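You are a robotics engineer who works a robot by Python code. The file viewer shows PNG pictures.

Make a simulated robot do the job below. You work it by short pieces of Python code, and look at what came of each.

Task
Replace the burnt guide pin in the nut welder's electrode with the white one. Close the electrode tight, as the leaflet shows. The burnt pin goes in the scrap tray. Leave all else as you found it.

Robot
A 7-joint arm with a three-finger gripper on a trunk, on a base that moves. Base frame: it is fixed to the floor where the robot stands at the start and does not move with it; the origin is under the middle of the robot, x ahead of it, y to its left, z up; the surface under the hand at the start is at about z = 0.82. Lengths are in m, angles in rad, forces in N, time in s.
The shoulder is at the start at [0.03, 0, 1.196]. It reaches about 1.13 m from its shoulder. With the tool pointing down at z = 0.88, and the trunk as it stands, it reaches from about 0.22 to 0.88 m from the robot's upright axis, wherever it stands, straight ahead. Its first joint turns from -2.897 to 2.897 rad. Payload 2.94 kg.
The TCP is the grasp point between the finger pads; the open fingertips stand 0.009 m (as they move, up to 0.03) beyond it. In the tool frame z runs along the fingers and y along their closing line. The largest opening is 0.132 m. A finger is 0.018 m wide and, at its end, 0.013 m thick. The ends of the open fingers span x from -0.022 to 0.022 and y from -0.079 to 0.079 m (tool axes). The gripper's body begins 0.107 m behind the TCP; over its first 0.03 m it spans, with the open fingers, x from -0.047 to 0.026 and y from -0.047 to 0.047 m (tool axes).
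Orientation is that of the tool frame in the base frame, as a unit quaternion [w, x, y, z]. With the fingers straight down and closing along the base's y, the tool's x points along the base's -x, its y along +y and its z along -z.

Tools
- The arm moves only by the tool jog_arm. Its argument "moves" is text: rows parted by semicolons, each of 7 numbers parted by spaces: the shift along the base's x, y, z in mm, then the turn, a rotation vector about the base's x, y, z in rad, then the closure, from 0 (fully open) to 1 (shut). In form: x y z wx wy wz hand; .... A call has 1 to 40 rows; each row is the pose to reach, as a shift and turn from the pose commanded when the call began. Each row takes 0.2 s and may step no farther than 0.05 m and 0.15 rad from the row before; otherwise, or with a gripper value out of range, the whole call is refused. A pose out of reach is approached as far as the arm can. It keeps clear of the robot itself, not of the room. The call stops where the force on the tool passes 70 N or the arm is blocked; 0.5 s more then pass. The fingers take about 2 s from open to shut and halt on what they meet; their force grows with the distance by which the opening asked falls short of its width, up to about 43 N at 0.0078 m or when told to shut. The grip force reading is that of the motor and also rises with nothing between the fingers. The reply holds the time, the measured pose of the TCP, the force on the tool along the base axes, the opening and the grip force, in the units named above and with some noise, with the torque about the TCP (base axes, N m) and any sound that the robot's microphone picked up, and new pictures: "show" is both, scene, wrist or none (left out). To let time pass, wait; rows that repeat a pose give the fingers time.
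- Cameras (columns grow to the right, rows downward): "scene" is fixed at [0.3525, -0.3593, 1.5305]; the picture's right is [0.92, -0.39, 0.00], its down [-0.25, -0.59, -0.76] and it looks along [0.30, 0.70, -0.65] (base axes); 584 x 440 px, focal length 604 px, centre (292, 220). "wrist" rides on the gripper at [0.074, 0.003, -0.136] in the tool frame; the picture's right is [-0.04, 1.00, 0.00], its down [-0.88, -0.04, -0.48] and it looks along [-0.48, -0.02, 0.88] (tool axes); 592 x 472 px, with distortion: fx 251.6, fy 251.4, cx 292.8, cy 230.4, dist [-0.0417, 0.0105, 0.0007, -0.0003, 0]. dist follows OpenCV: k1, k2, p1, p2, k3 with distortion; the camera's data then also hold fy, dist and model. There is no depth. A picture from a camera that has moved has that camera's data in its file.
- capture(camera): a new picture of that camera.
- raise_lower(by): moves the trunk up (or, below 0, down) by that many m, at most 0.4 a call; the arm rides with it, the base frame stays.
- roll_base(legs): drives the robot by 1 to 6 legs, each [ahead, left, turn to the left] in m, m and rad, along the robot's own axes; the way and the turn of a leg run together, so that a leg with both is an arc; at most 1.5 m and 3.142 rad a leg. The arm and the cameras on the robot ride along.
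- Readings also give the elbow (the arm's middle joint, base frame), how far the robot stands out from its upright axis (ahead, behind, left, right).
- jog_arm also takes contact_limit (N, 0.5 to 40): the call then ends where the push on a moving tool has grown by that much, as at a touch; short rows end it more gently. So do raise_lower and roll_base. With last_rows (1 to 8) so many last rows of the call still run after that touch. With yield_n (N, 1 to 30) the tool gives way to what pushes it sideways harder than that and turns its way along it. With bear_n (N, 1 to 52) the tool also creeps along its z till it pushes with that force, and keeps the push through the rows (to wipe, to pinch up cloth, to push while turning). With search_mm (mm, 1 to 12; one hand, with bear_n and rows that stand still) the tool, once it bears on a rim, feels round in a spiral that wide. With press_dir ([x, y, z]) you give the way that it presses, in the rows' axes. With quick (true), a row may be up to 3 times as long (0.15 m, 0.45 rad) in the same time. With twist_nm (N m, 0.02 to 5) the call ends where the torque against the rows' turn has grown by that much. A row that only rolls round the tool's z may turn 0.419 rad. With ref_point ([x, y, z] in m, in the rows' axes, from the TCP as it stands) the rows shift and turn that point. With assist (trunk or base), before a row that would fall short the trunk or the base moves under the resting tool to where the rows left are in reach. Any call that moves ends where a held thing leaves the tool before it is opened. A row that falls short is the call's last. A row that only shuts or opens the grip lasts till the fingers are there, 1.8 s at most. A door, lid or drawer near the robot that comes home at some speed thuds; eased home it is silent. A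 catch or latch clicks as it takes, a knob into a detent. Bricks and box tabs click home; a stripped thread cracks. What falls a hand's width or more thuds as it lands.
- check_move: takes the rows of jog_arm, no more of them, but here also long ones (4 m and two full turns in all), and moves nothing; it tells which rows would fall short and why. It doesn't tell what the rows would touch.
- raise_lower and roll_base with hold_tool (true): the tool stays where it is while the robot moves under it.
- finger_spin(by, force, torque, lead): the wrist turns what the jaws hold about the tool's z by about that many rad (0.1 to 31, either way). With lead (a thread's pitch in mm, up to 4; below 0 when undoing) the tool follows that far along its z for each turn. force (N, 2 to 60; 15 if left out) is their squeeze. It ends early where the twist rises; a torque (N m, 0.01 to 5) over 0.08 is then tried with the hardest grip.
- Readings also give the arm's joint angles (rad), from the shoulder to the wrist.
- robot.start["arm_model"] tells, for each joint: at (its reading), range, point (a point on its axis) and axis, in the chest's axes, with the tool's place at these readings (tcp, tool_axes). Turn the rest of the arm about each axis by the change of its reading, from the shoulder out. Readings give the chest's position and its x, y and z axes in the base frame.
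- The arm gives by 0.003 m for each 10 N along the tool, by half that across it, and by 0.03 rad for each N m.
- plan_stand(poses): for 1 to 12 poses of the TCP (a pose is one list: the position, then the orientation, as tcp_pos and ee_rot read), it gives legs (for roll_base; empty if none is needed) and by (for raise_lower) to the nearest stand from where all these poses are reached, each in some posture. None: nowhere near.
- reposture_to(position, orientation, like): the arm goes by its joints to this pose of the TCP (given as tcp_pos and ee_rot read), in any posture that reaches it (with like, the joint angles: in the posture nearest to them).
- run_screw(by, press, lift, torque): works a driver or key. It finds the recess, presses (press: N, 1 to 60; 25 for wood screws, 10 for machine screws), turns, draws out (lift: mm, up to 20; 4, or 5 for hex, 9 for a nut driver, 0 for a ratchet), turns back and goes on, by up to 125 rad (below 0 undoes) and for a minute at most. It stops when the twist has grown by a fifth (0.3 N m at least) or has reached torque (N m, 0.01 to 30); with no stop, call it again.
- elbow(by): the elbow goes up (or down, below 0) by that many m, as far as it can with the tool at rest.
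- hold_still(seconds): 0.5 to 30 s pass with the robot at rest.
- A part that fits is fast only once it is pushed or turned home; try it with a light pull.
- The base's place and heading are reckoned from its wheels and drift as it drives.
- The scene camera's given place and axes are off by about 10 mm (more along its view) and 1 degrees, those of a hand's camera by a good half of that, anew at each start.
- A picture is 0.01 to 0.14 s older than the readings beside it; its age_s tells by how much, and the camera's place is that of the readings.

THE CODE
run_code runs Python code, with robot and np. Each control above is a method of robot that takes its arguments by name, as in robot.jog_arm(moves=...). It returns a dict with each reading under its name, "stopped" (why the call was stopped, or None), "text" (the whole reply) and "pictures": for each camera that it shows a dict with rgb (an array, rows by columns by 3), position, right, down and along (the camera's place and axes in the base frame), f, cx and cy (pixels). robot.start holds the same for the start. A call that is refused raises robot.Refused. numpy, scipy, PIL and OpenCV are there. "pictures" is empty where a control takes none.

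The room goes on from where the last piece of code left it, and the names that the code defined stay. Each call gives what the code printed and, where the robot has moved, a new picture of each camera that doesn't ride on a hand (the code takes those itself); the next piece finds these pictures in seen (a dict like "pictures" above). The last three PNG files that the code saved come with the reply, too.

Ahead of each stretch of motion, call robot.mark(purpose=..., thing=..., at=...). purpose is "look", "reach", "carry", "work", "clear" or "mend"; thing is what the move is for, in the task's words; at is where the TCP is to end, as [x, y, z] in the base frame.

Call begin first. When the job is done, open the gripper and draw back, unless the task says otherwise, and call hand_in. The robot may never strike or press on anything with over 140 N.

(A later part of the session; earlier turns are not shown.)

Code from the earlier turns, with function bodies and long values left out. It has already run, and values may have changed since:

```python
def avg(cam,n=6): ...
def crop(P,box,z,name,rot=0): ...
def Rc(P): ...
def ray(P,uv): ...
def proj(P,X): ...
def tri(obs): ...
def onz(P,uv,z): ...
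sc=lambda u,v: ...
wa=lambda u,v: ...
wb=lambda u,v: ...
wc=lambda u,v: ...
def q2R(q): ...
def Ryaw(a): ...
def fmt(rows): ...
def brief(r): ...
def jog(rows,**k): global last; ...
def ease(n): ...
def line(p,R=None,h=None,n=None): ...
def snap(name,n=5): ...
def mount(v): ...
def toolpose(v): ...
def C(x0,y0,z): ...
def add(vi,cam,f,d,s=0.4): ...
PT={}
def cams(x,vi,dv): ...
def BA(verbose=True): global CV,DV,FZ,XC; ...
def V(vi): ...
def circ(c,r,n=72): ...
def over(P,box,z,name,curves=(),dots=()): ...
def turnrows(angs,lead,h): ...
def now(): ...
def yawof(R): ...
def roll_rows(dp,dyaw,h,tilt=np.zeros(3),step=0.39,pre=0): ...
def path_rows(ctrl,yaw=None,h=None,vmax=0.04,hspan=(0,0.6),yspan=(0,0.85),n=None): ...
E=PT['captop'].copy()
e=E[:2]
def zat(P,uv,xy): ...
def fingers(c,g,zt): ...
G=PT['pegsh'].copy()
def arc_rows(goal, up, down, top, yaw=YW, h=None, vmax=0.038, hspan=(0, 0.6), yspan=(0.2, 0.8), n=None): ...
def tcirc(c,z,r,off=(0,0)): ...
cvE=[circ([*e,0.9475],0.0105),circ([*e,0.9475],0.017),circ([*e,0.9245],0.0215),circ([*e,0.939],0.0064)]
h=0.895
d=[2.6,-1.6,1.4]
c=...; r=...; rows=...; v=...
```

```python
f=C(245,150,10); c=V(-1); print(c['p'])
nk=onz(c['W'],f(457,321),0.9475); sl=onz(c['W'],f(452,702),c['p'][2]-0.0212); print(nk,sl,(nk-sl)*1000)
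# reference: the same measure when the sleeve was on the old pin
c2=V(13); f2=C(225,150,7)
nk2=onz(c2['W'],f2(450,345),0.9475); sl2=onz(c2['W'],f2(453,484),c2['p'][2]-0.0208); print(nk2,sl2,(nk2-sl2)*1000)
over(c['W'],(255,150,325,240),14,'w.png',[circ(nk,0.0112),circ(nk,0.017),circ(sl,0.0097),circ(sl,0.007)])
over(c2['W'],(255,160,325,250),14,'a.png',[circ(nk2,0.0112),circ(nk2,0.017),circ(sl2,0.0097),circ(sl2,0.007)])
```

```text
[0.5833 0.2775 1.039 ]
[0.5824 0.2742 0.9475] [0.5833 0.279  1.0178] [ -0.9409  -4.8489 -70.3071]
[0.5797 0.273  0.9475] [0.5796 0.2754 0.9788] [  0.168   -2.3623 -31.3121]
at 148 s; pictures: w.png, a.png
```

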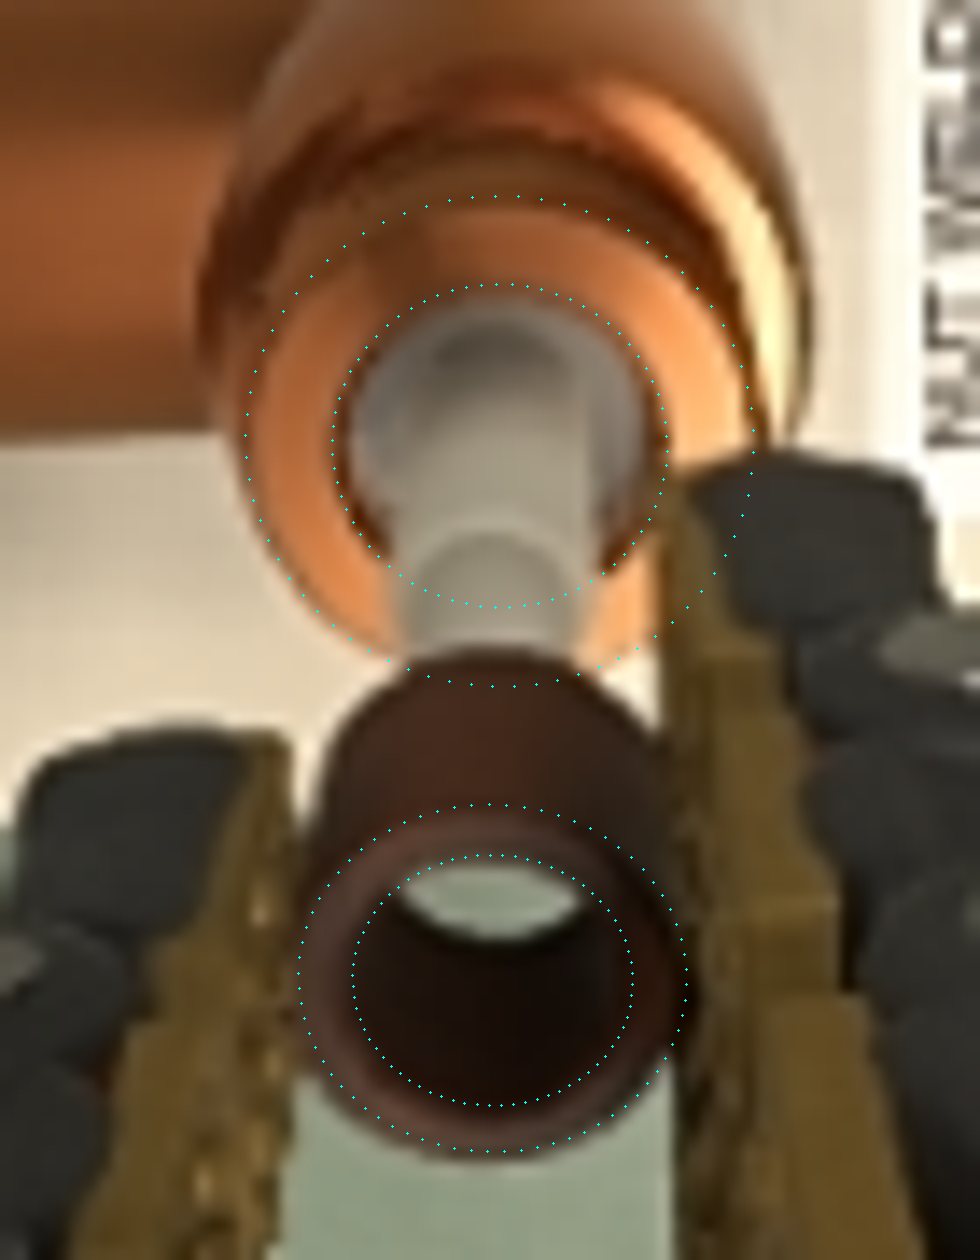

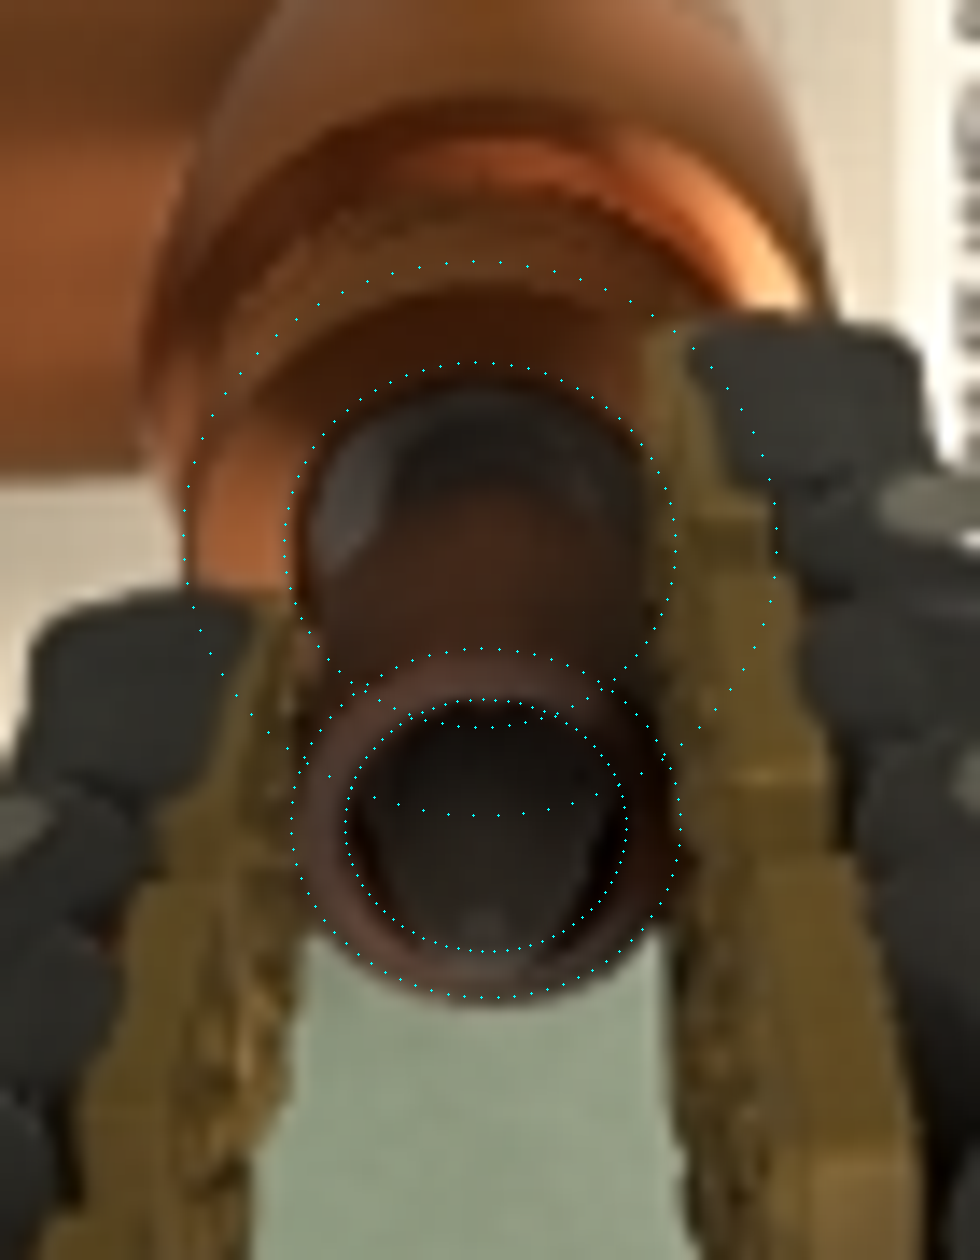

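```python
r=jog([[-0.7,-3.2,-2,0,0,0,h]]+[[-0.9,-3.9,-z,0,0,0,h] for z in (5,9,13,17,20)],contact_limit=4); brief(r); print(now()[0])
v=snap('sleeve_nose',8); c=V(-1); print(c['p'])
sl=onz(c['W'],f(452,702),c['p'][2]-0.0212); ax=lambda z:[sl[0],sl[1],z]
over(c['W'],(255,150,325,240),12,'w.png',[circ(ax(0.9475),0.0112),circ(ax(0.9475),0.017),circ(sl,0.0097)],[ax(0.991)]); over(c['S'],(225,165,285,255),11,'s.png')
```

```text
t 149.7 tcp [0.5787, 0.2743, 1.022] yaw 1.320 zax [ 0.0012 -0.0016] F [0.2, -0.2, -0.3] M [0.02, 0.01, -0.02] w 0.019 ff 24.5 j [-0.463, 0.323, 0.508, 1.442, -0.003, 0.864, -0.855] stop None
[0.5801 0.2741 1.0214]
[0.5815 0.2739 1.0207]
at 150 s; pictures: scene, w.png, s.png
```

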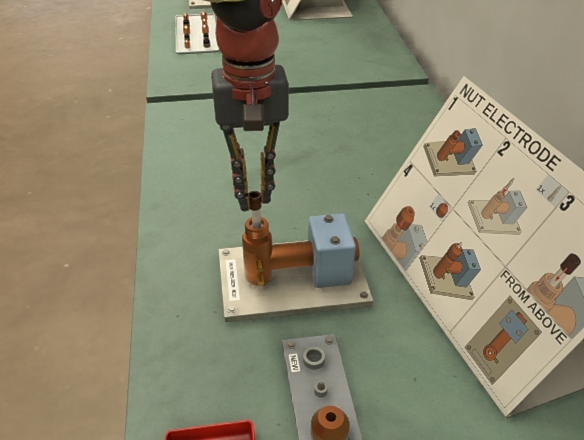

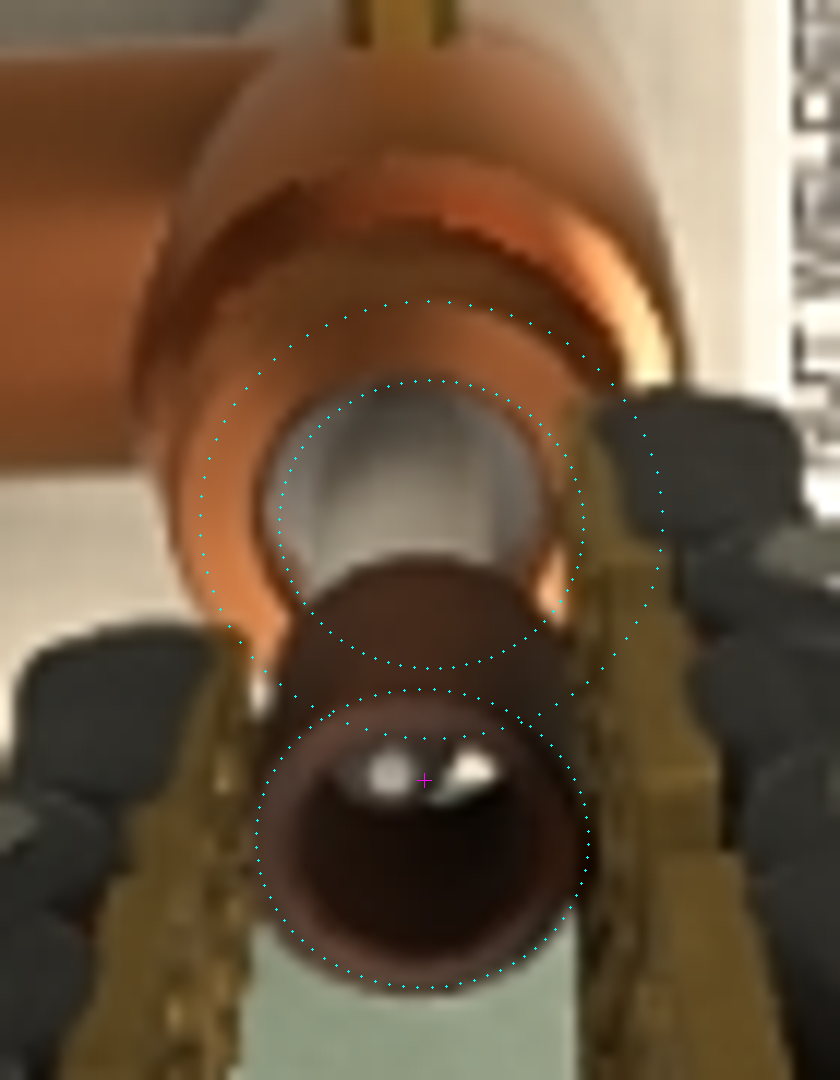

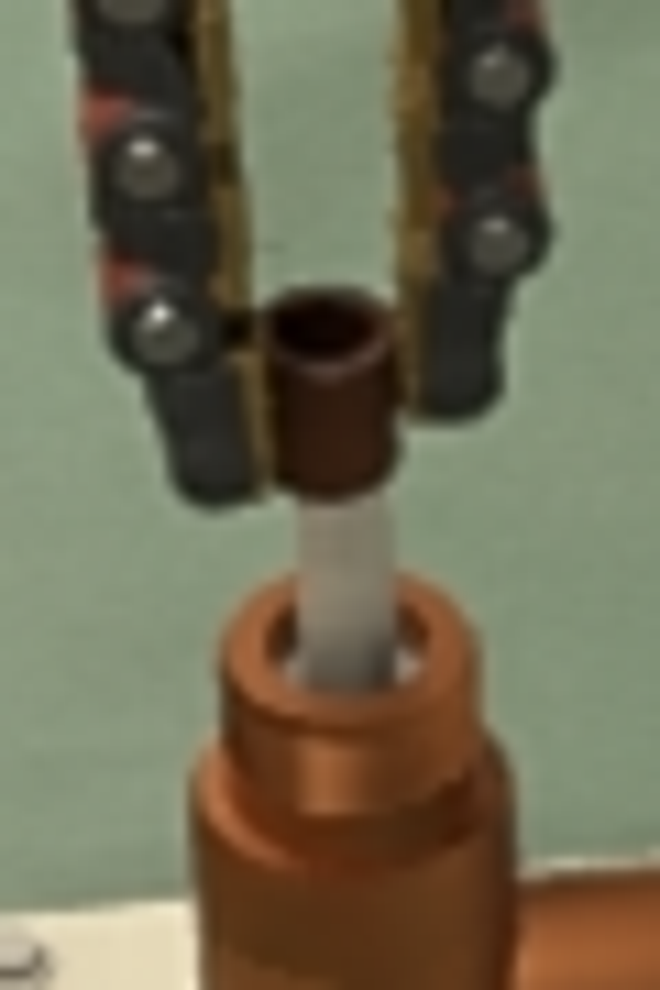

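```python
r=jog([[1.6,-0.8,-z,0,0,0,h] for z in (1.5,4,7,11,15,19,23,27)]+[[1.4,-0.8,-z,0,0,0,h] for z in (30,32.5,35,37,38.5,40,41.5,43)],contact_limit=5); brief(r); print(now()[0])
v=snap('sleeve_in',8); c=V(-1); print(c['p'])
cvS=[circ([*e,0.9595],0.0095),circ([*e,0.9475],0.017),circ([*e,0.9245],0.0215)]
over(c['W'],(225,150,355,280),7,'w.png',cvS); over(c['S'],(220,175,295,260),13,'s.png',cvS)
```

```text
t 152.9 tcp [0.5815, 0.2714, 0.9872] yaw 1.320 zax [-0.0016 -0.0012] F [-1.0, 0.6, -0.8] M [0.02, 0.07, 0.0] w 0.019 ff 24.7 j [-0.457, 0.361, 0.532, 1.433, 0.0, 0.81, -0.862] stop stopped in row 13: the force on the tool changed by as much as was asked; the commanded pose now lies on the row's line, as far along as the tool got
[0.5812 0.2724 0.9875]
[0.581  0.2733 0.9878]
at 153 s; pictures: scene, w.png, s.png
```

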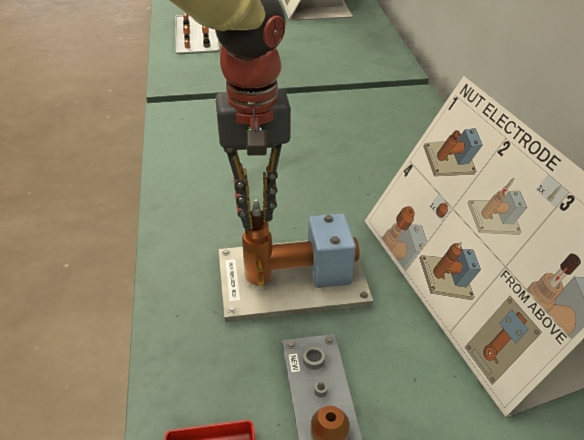

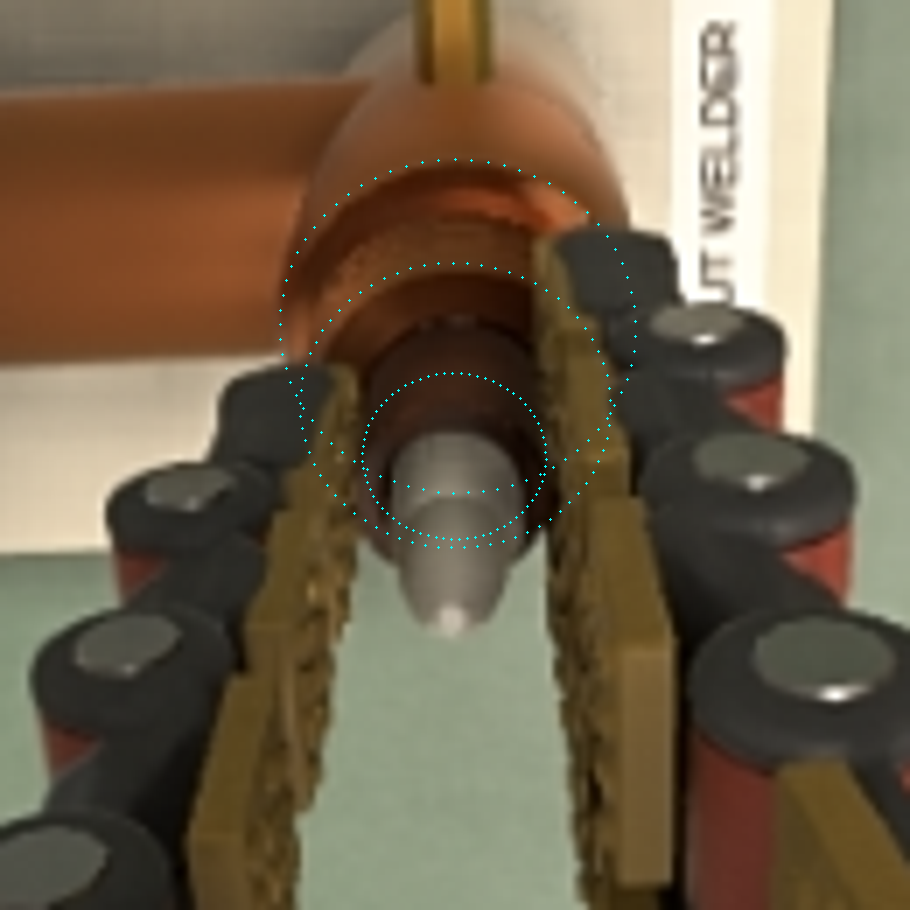

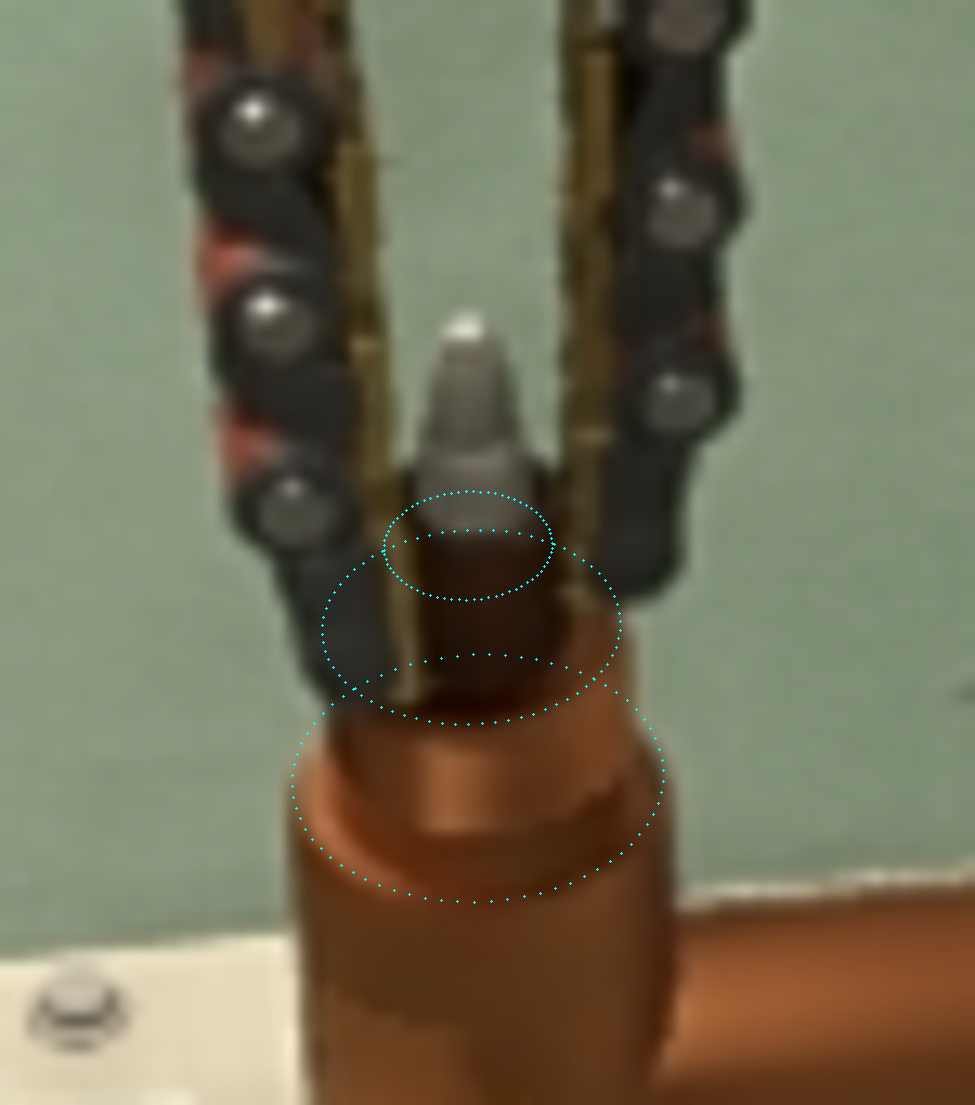

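```python
r=jog([[-0.9,0,0,0,0,0,h]]+[[-1.0,0,-z,0,0,0,h] for z in (1,2.5,4,5.5,6.5,7.5,8.5)],contact_limit=5); brief(r); print(now()[0])
v=snap('sleeve_in2',8); c=V(-1); print(c['p'])
over(c['W'],(225,150,355,280),7,'w.png',cvS); over(c['S'],(220,175,295,260),13,'s.png',cvS)
```

```text
t 154.7 tcp [0.5793, 0.2717, 0.981] yaw 1.317 zax [ 0.004  -0.0019] F [1.2, 1.6, 3.6] M [0.1, -0.07, 0.0] w 0.019 ff 24.9 j [-0.459, 0.363, 0.539, 1.438, -0.003, 0.792, -0.857] stop None
[0.5799 0.2726 0.9804]
[0.5805 0.2736 0.9797]
at 155 s; pictures: scene, w.png, s.png
```

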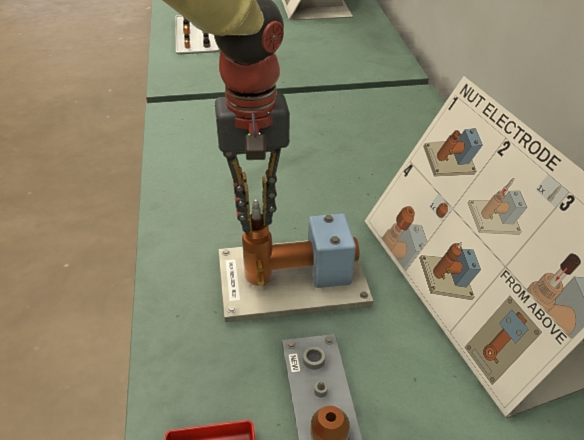

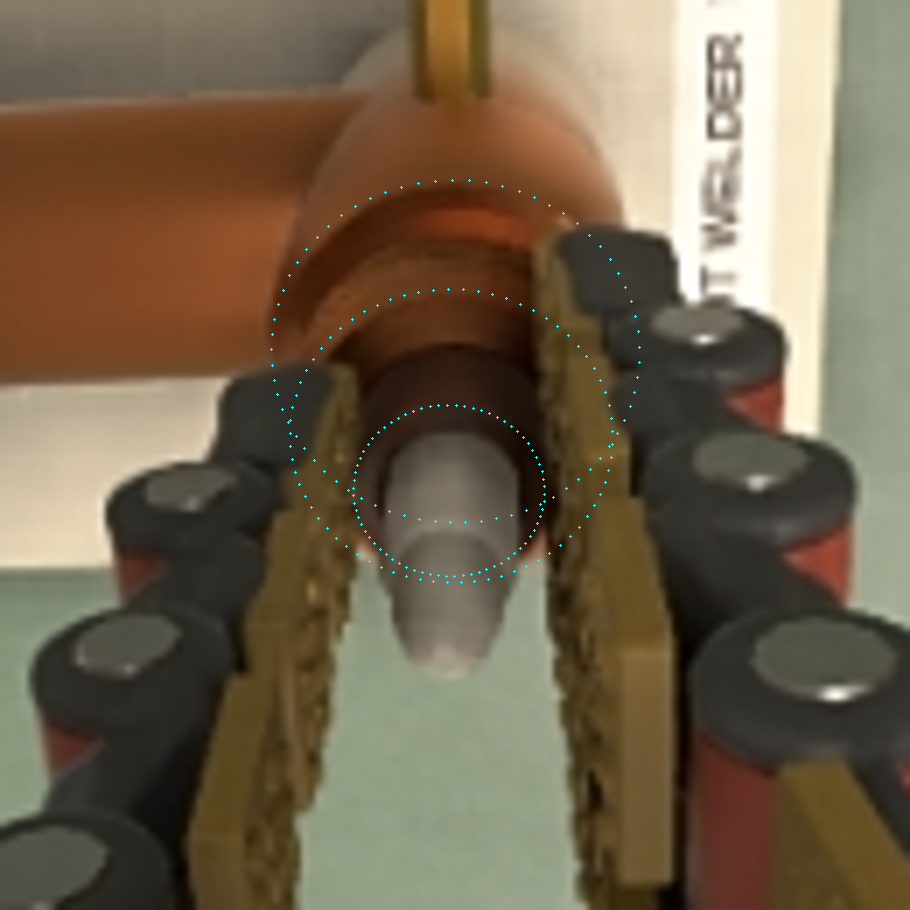

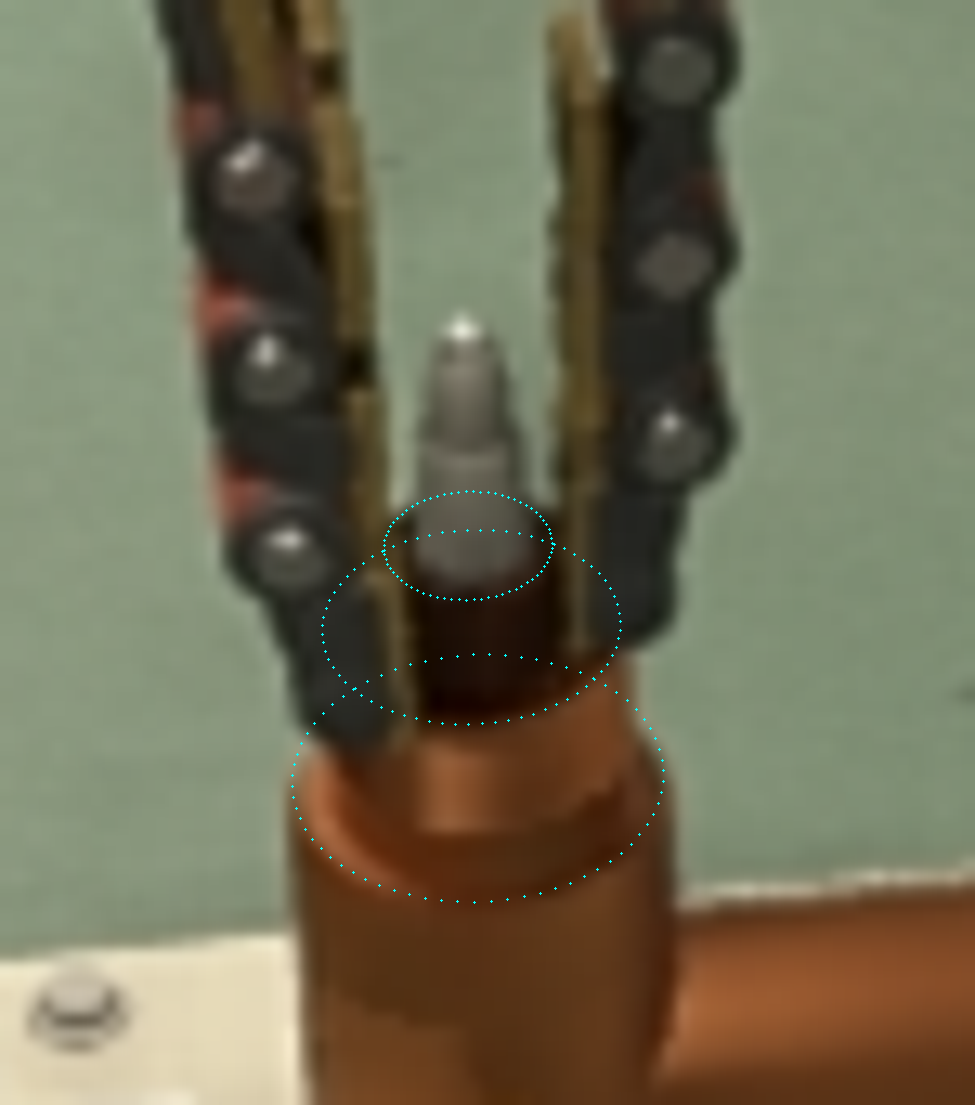

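```python
for vi,cam,uv in ((14,'W',C(150,60,3)(409,172)),(10,'W',C(220,150,6)(422,515)),(14,'S',C(285,335,13)(596,1059))): print(onz(V(vi)[cam],uv,0.867))
robot.mark(purpose='clear',thing='insulating sleeve',at=[e[0],e[1],1.04])
r=jog([[0,0,0.8,0,0,0,h],[0,0,0.8,0,0,0,0.745]]); brief(r)
v=snap('sleeve_done',8); c=V(-1); over(c['S'],(220,175,295,260),11,'s.png',cvS,[PT['tip']])
CP=onz(V(10)['W'],C(220,150,6)(422,515),0.867)
robot.mark(purpose='reach',thing='electrode cap',at=[CP[0],CP[1],0.8625])
rows=arc_rows([CP[0],CP[1]-0.001,0.865],1.030,0.92,(1.08,1.05),h=0.48,hspan=(0.2,0.65))
r=jog(rows); brief(r); print(now()[0])
v=snap('at_cap2',8); c=V(-1); print(c['p'])
over(c['W'],(220,150,360,290),7,'w.png',[circ([*c['p'][:2],0.867],0.0158),circ([*c['p'][:2],0.867],0.0067)])
```

```text
[ 0.5673 -0.0139  0.867 ]
[ 0.5681 -0.0132  0.867 ]
[ 0.5685 -0.0138  0.867 ]
t 155.9 tcp [0.5809, 0.2706, 0.9787] yaw 1.317 zax [ 0.004  -0.0019] F [0.6, 0.0, -0.3] M [0.01, 0.0, -0.02] w 0.0333 ff 0.0 j [-0.459, 0.365, 0.541, 1.436, -0.003, 0.791, -0.857] stop None
[[0.581, 0.271, 0.987], [0.581, 0.271, 1.004], [0.581, 0.271, 1.027], [0.58, 0.249, 1.048], [0.578, 0.216, 1.053], [0.577, 0.183, 1.052], [0.575, 0.15, 1.047], [0.574, 0.117, 1.04], [0.572, 0.086, 1.029], [0.571, 0.055, 1.015], [0.57, 0.027, 0.997], [0.569, 0.004, 0.973], [0.568, -0.011, 0.943], [0.568, -0.014, 0.91], [0.568, -0.014, 0.887], [0.568, -0.014, 0.872], [0.568, -0.014, 0.865]]
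t 159.6 tcp [0.5687, -0.0142, 0.8642] yaw 1.321 zax [-0.0044 -0.0009] F [0.0, -1.3, 0.3] M [-0.04, 0.0, 0.02] w 0.068 ff 0.0 j [0.03, 0.368, 0.698, 1.567, 0.002, 0.508, -1.353] stop None
[ 0.5684 -0.014   0.8643]
[ 0.5681 -0.0139  0.8643]
at 160 s; pictures: scene, s.png, w.png
```

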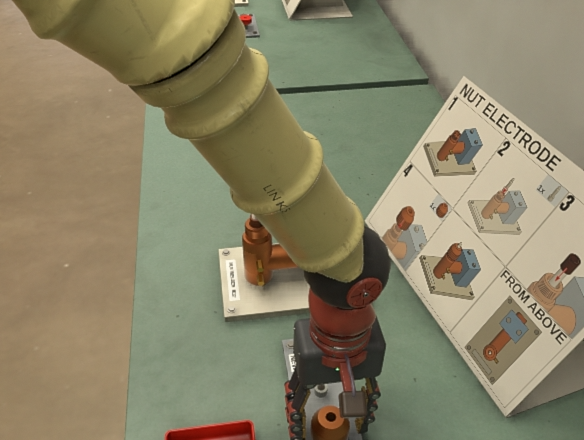

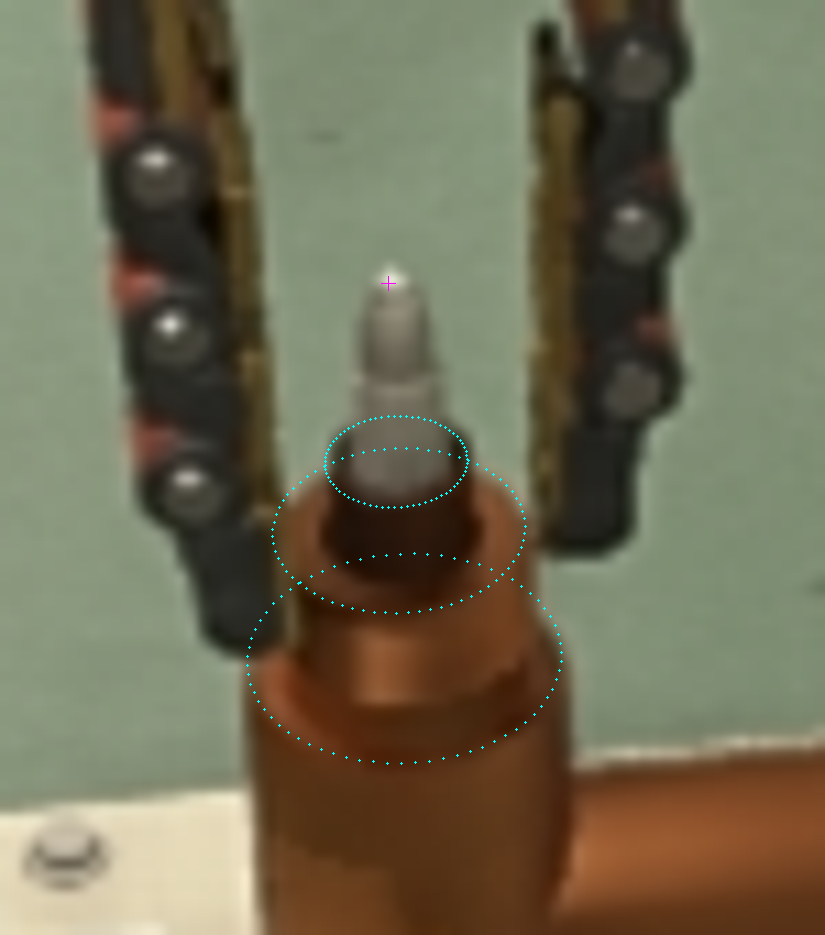

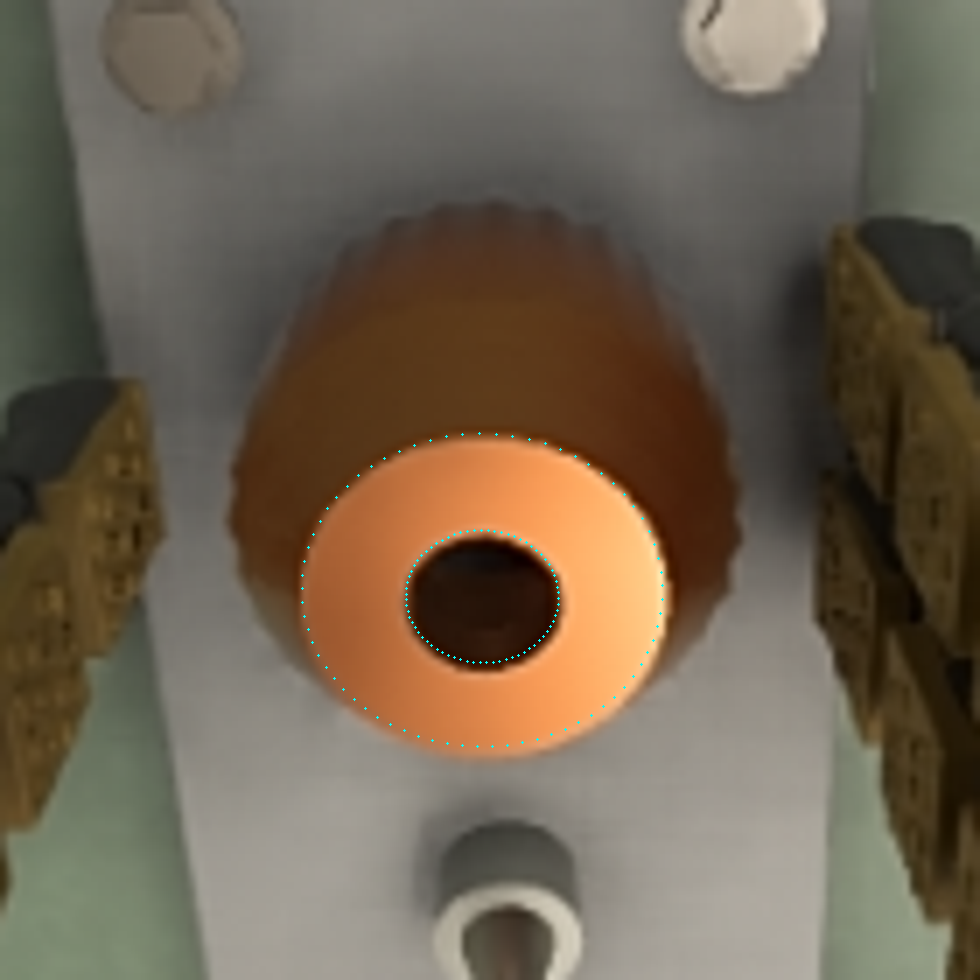

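```python
h=0.73
r=jog([[0,0.4,-1,0,0,0,0.55],[0,0.4,-1,0,0,0,h]]); brief(r); CG=now()[0]; print(CG)
if 0.044<r['grip_width']<0.05:
    robot.mark(purpose='carry',thing='electrode cap',at=[e[0],e[1],0.977])
    rows=arc_rows([e[0],e[1],1.018],0.91,1.05,(1.06,1.13),yaw=3.1,yspan=(0.1,0.9),n=18)
    ck=robot.check_move(moves=fmt(rows))['text']; print(ck)
    if 'every row' in ck:
        r=jog(rows); brief(r); print(now()[0])
        v=snap('cap_over',8); c=V(-1); print(c['p'])
        over(c['W'],(220,130,360,290),7,'w.png',cvS[1:]+[tcirc(c,CG[2]-0.867,0.0158),tcirc(c,CG[2]-0.867,0.0067)],list(PT.values())); over(c['S'],(220,165,295,260),11,'s.png',[circ([*e,c['p'][2]-0.036],0.024),circ([*e,c['p'][2]-0.01],0.024)])
        over(c['W'],(0,0,592,472),2,'a.png',[],list(PT.values()))
```

```text
t 160.9 tcp [0.5684, -0.0141, 0.8642] yaw 1.321 zax [-0.0016 -0.0012] F [0.7, -0.6, 1.4] M [-0.09, -0.07, 0.01] w 0.047 ff 43.0 j [0.03, 0.368, 0.698, 1.567, 0.0, 0.508, -1.351] stop None
[ 0.568  -0.0139  0.8643]
[[0.568, -0.014, 0.872], [0.568, -0.014, 0.888], [0.568, -0.014, 0.91], [0.568, -0.01, 0.941], [0.569, 0.003, 0.97], [0.57, 0.021, 0.996], [0.571, 0.044, 1.018], [0.572, 0.069, 1.036], [0.573, 0.097, 1.052], [0.574, 0.125, 1.064], [0.576, 0.155, 1.074], [0.577, 0.186, 1.081], [0.579, 0.218, 1.083], [0.58, 0.249, 1.079], [0.581, 0.273, 1.06], [0.581, 0.275, 1.039], [0.581, 0.275, 1.024], [0.581, 0.275, 1.018]]
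every row is in reach
t 165.0 tcp [0.5798, 0.2754, 1.0185] yaw 3.096 zax [-0.002  0.002] F [0.1, 0.0, -3.6] M [-0.01, 0.0, 0.0] w 0.047 ff 42.9 j [-0.461, 0.328, 0.506, 1.438, 0.005, 0.862, -2.641] stop None
[0.5802 0.2758 1.018 ]
[0.5805 0.2761 1.0175]
at 165 s; pictures: scene, w.png, s.png, a.png
```

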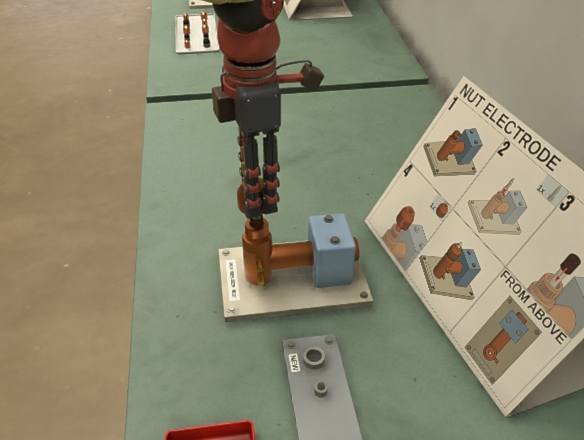

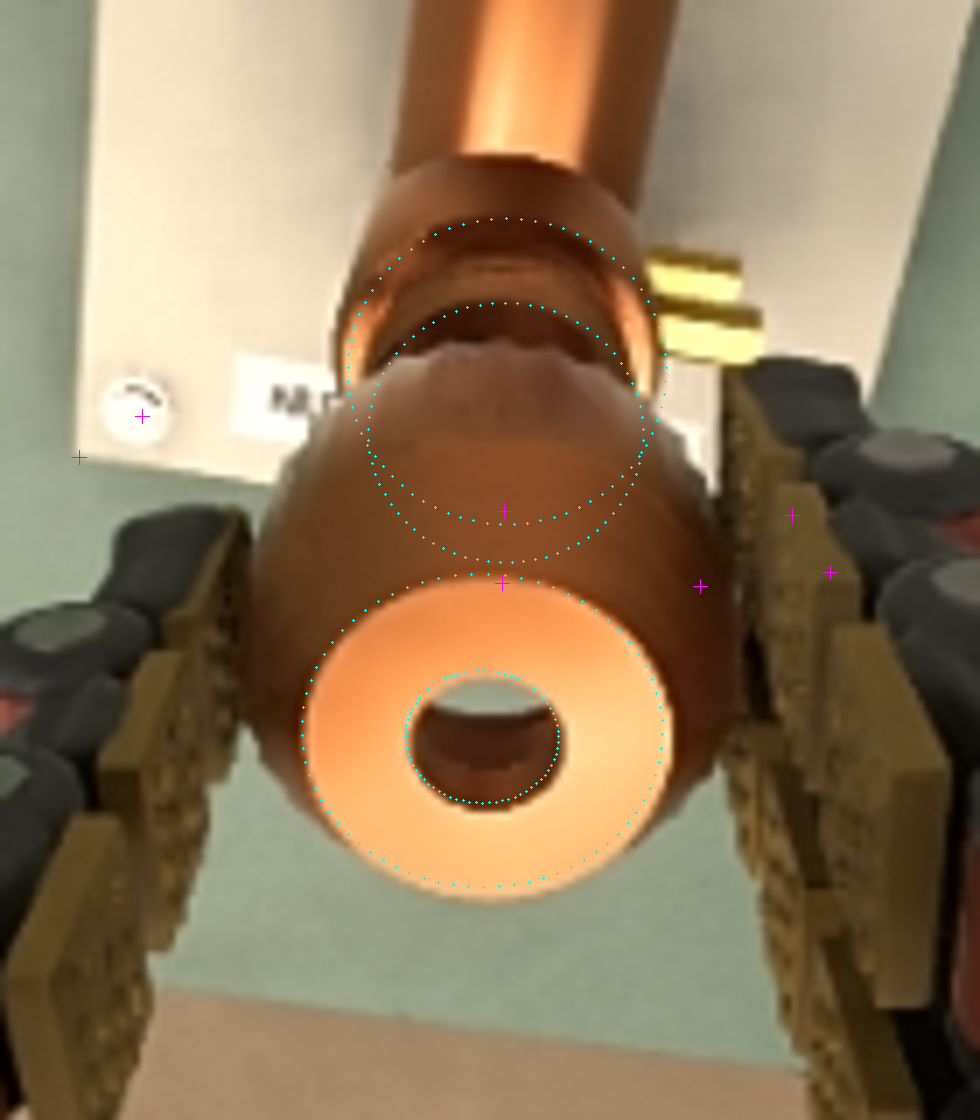

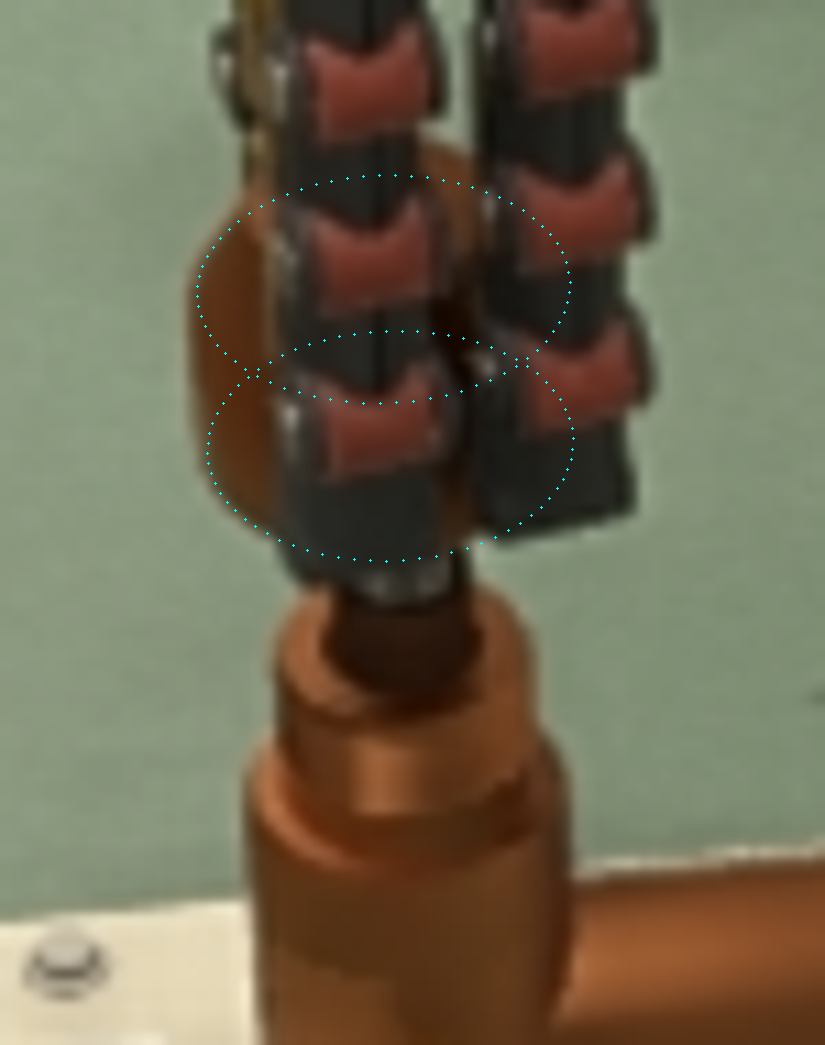

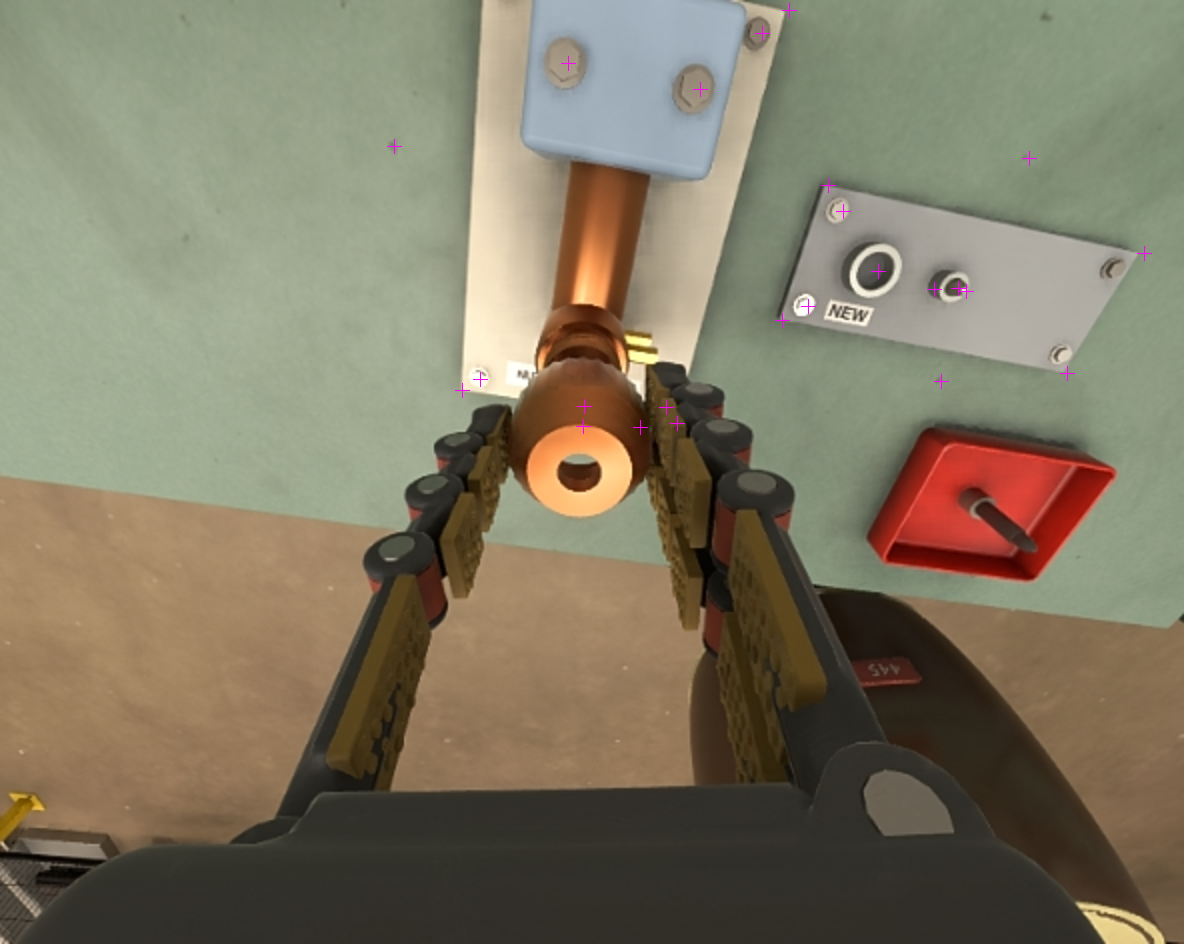

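```python
r=jog([[0.9,-0.4,-z,0,0,0,h] for z in (3,7,11,15,19,23,27,31,34,37,39,40.5,42,43.5,45)],contact_limit=6); brief(r); print(now()[0])
v=snap('cap_on',8); c=V(-1); print(c['p'])
cvC=lambda dz:[circ(E+[0,0,dz],0.0158),circ(E+[0,0,dz-0.013],0.024),circ(E+[0,0,dz-0.04],0.024)]
over(c['W'],(220,130,360,290),6,'w.png',cvS[2:]); over(c['S'],(210,160,310,270),9,'s.png',cvC(0.009))
```

```text
t 168.2 tcp [0.5828, 0.2739, 0.9738] yaw 3.106 zax [-0.002 -0.002] F [2.6, -2.4, 1.0] M [-0.09, 0.02, 0.0] w 0.047 ff 43.1 j [-0.461, 0.38, 0.538, 1.428, 0.0, 0.792, -2.642] stop None
[0.5821 0.2747 0.9741]
[0.5815 0.2754 0.9744]
at 168 s; pictures: scene, w.png, s.png
```

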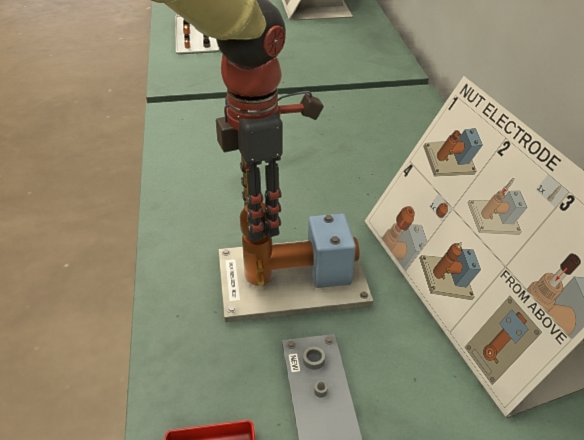

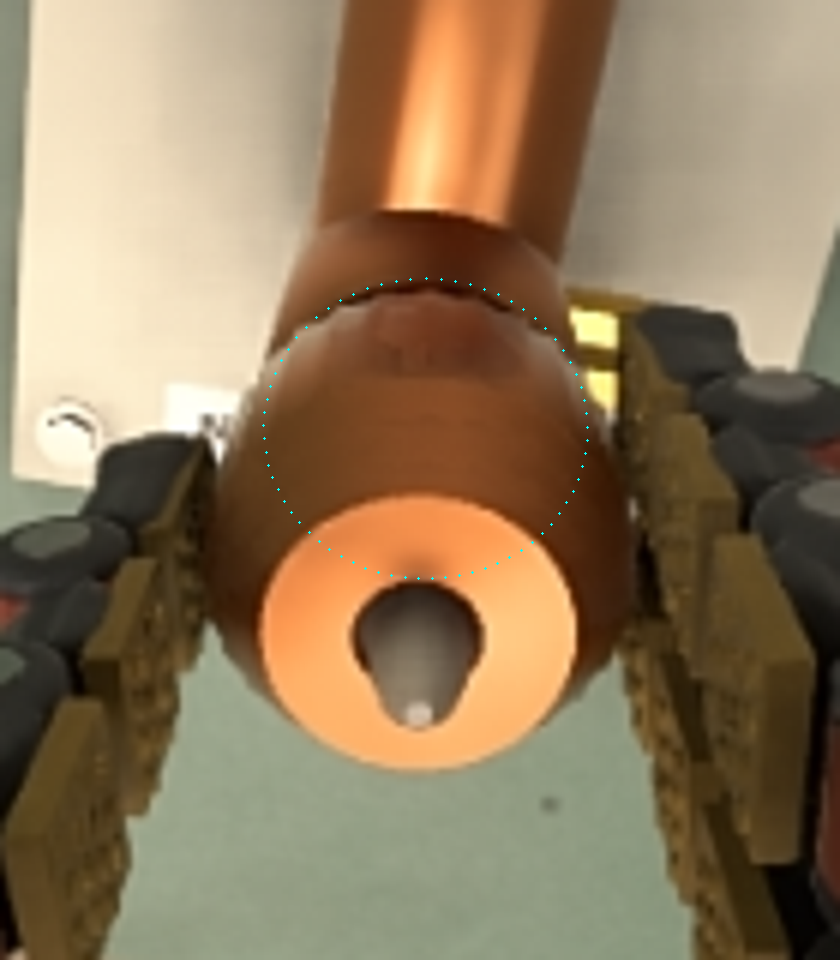

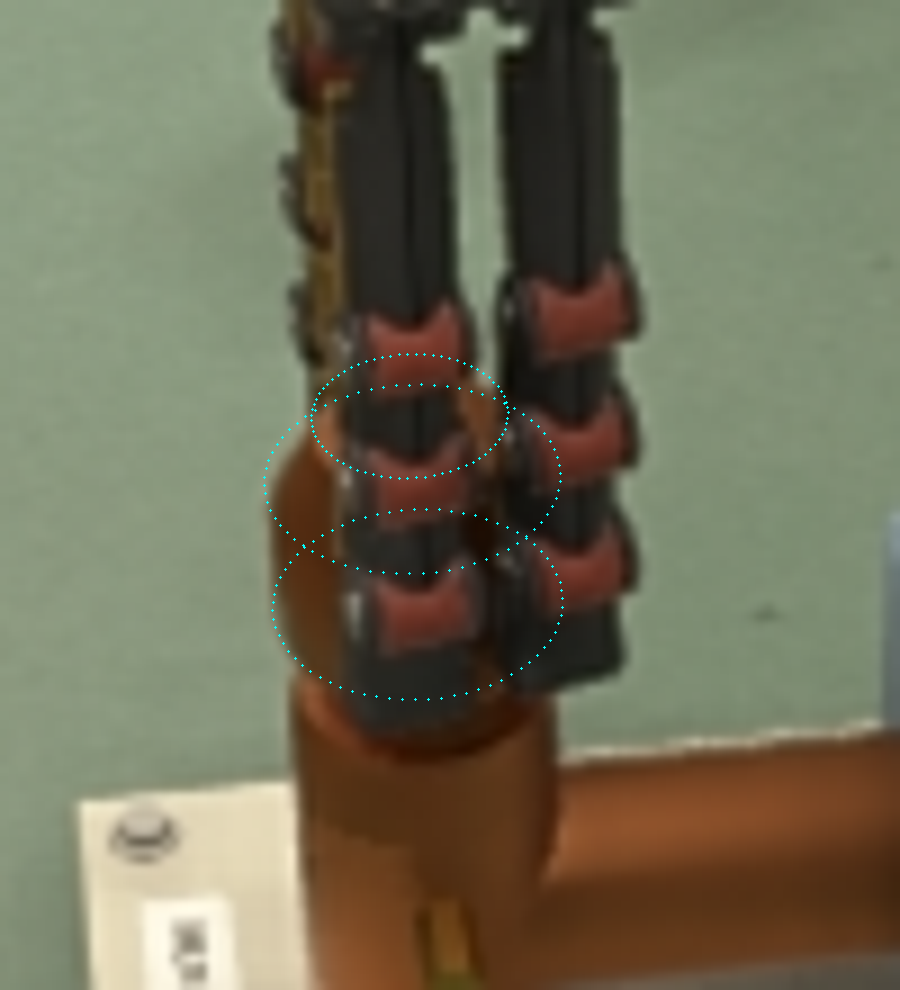

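```python
robot.mark(purpose='work',thing='electrode cap (screw on tight)',at=[e[0],e[1],0.967])
z0=now()[0][2]
rows=roll_rows([-0.0002,-0.0003,-0.0015*5.3/2/np.pi],-5.3,0.73,step=0.33)
r=jog(rows,twist_nm=0.5); print(r['text']); print(now()[0],now()[0][2]-z0)
v=snap('cap_s1',6); c=V(-1)
over(c['W'],(220,130,360,290),6,'w.png',cvS[2:]); over(c['S'],(210,160,310,270),9,'s.png',cvC(0.006))
```

```text
time_s: 172.2
tcp_pos: [0.5805, 0.2756, 0.9714]
ee_rot: [0.0, 0.891, 0.454, -0.001]
contact_force: [-5.5, 2.3, -0.6]
moment: [0.04, -0.06, 0.03]
grip_width: 0.047
finger_force: 43.1
joint angles: [-0.459, 0.382, 0.539, 1.426, 0.005, 0.789, 2.655]
elbow: [0.2885, 0.1267, 1.5056]
joints allow a turn about the tool's z of: [0.349, -5.585]
trunk travel left (down, up): [-0.26, 0.28]
robot x, y, heading: [-0.0047, -0.0049, -0.0]
stands out: [0.65, 0.27, 0.356, 0.27]
chest position: [0.0046, 0.0053, 1.1946]
chest axes: [[1.0, 0.0001, -0.0041], [-0.0001, 1.0, -0.0035], [0.0041, 0.0035, 1.0]]
[0.5803 0.2758 0.9719] -0.002172866082782332
at 172 s; pictures: scene, w.png, s.png
```

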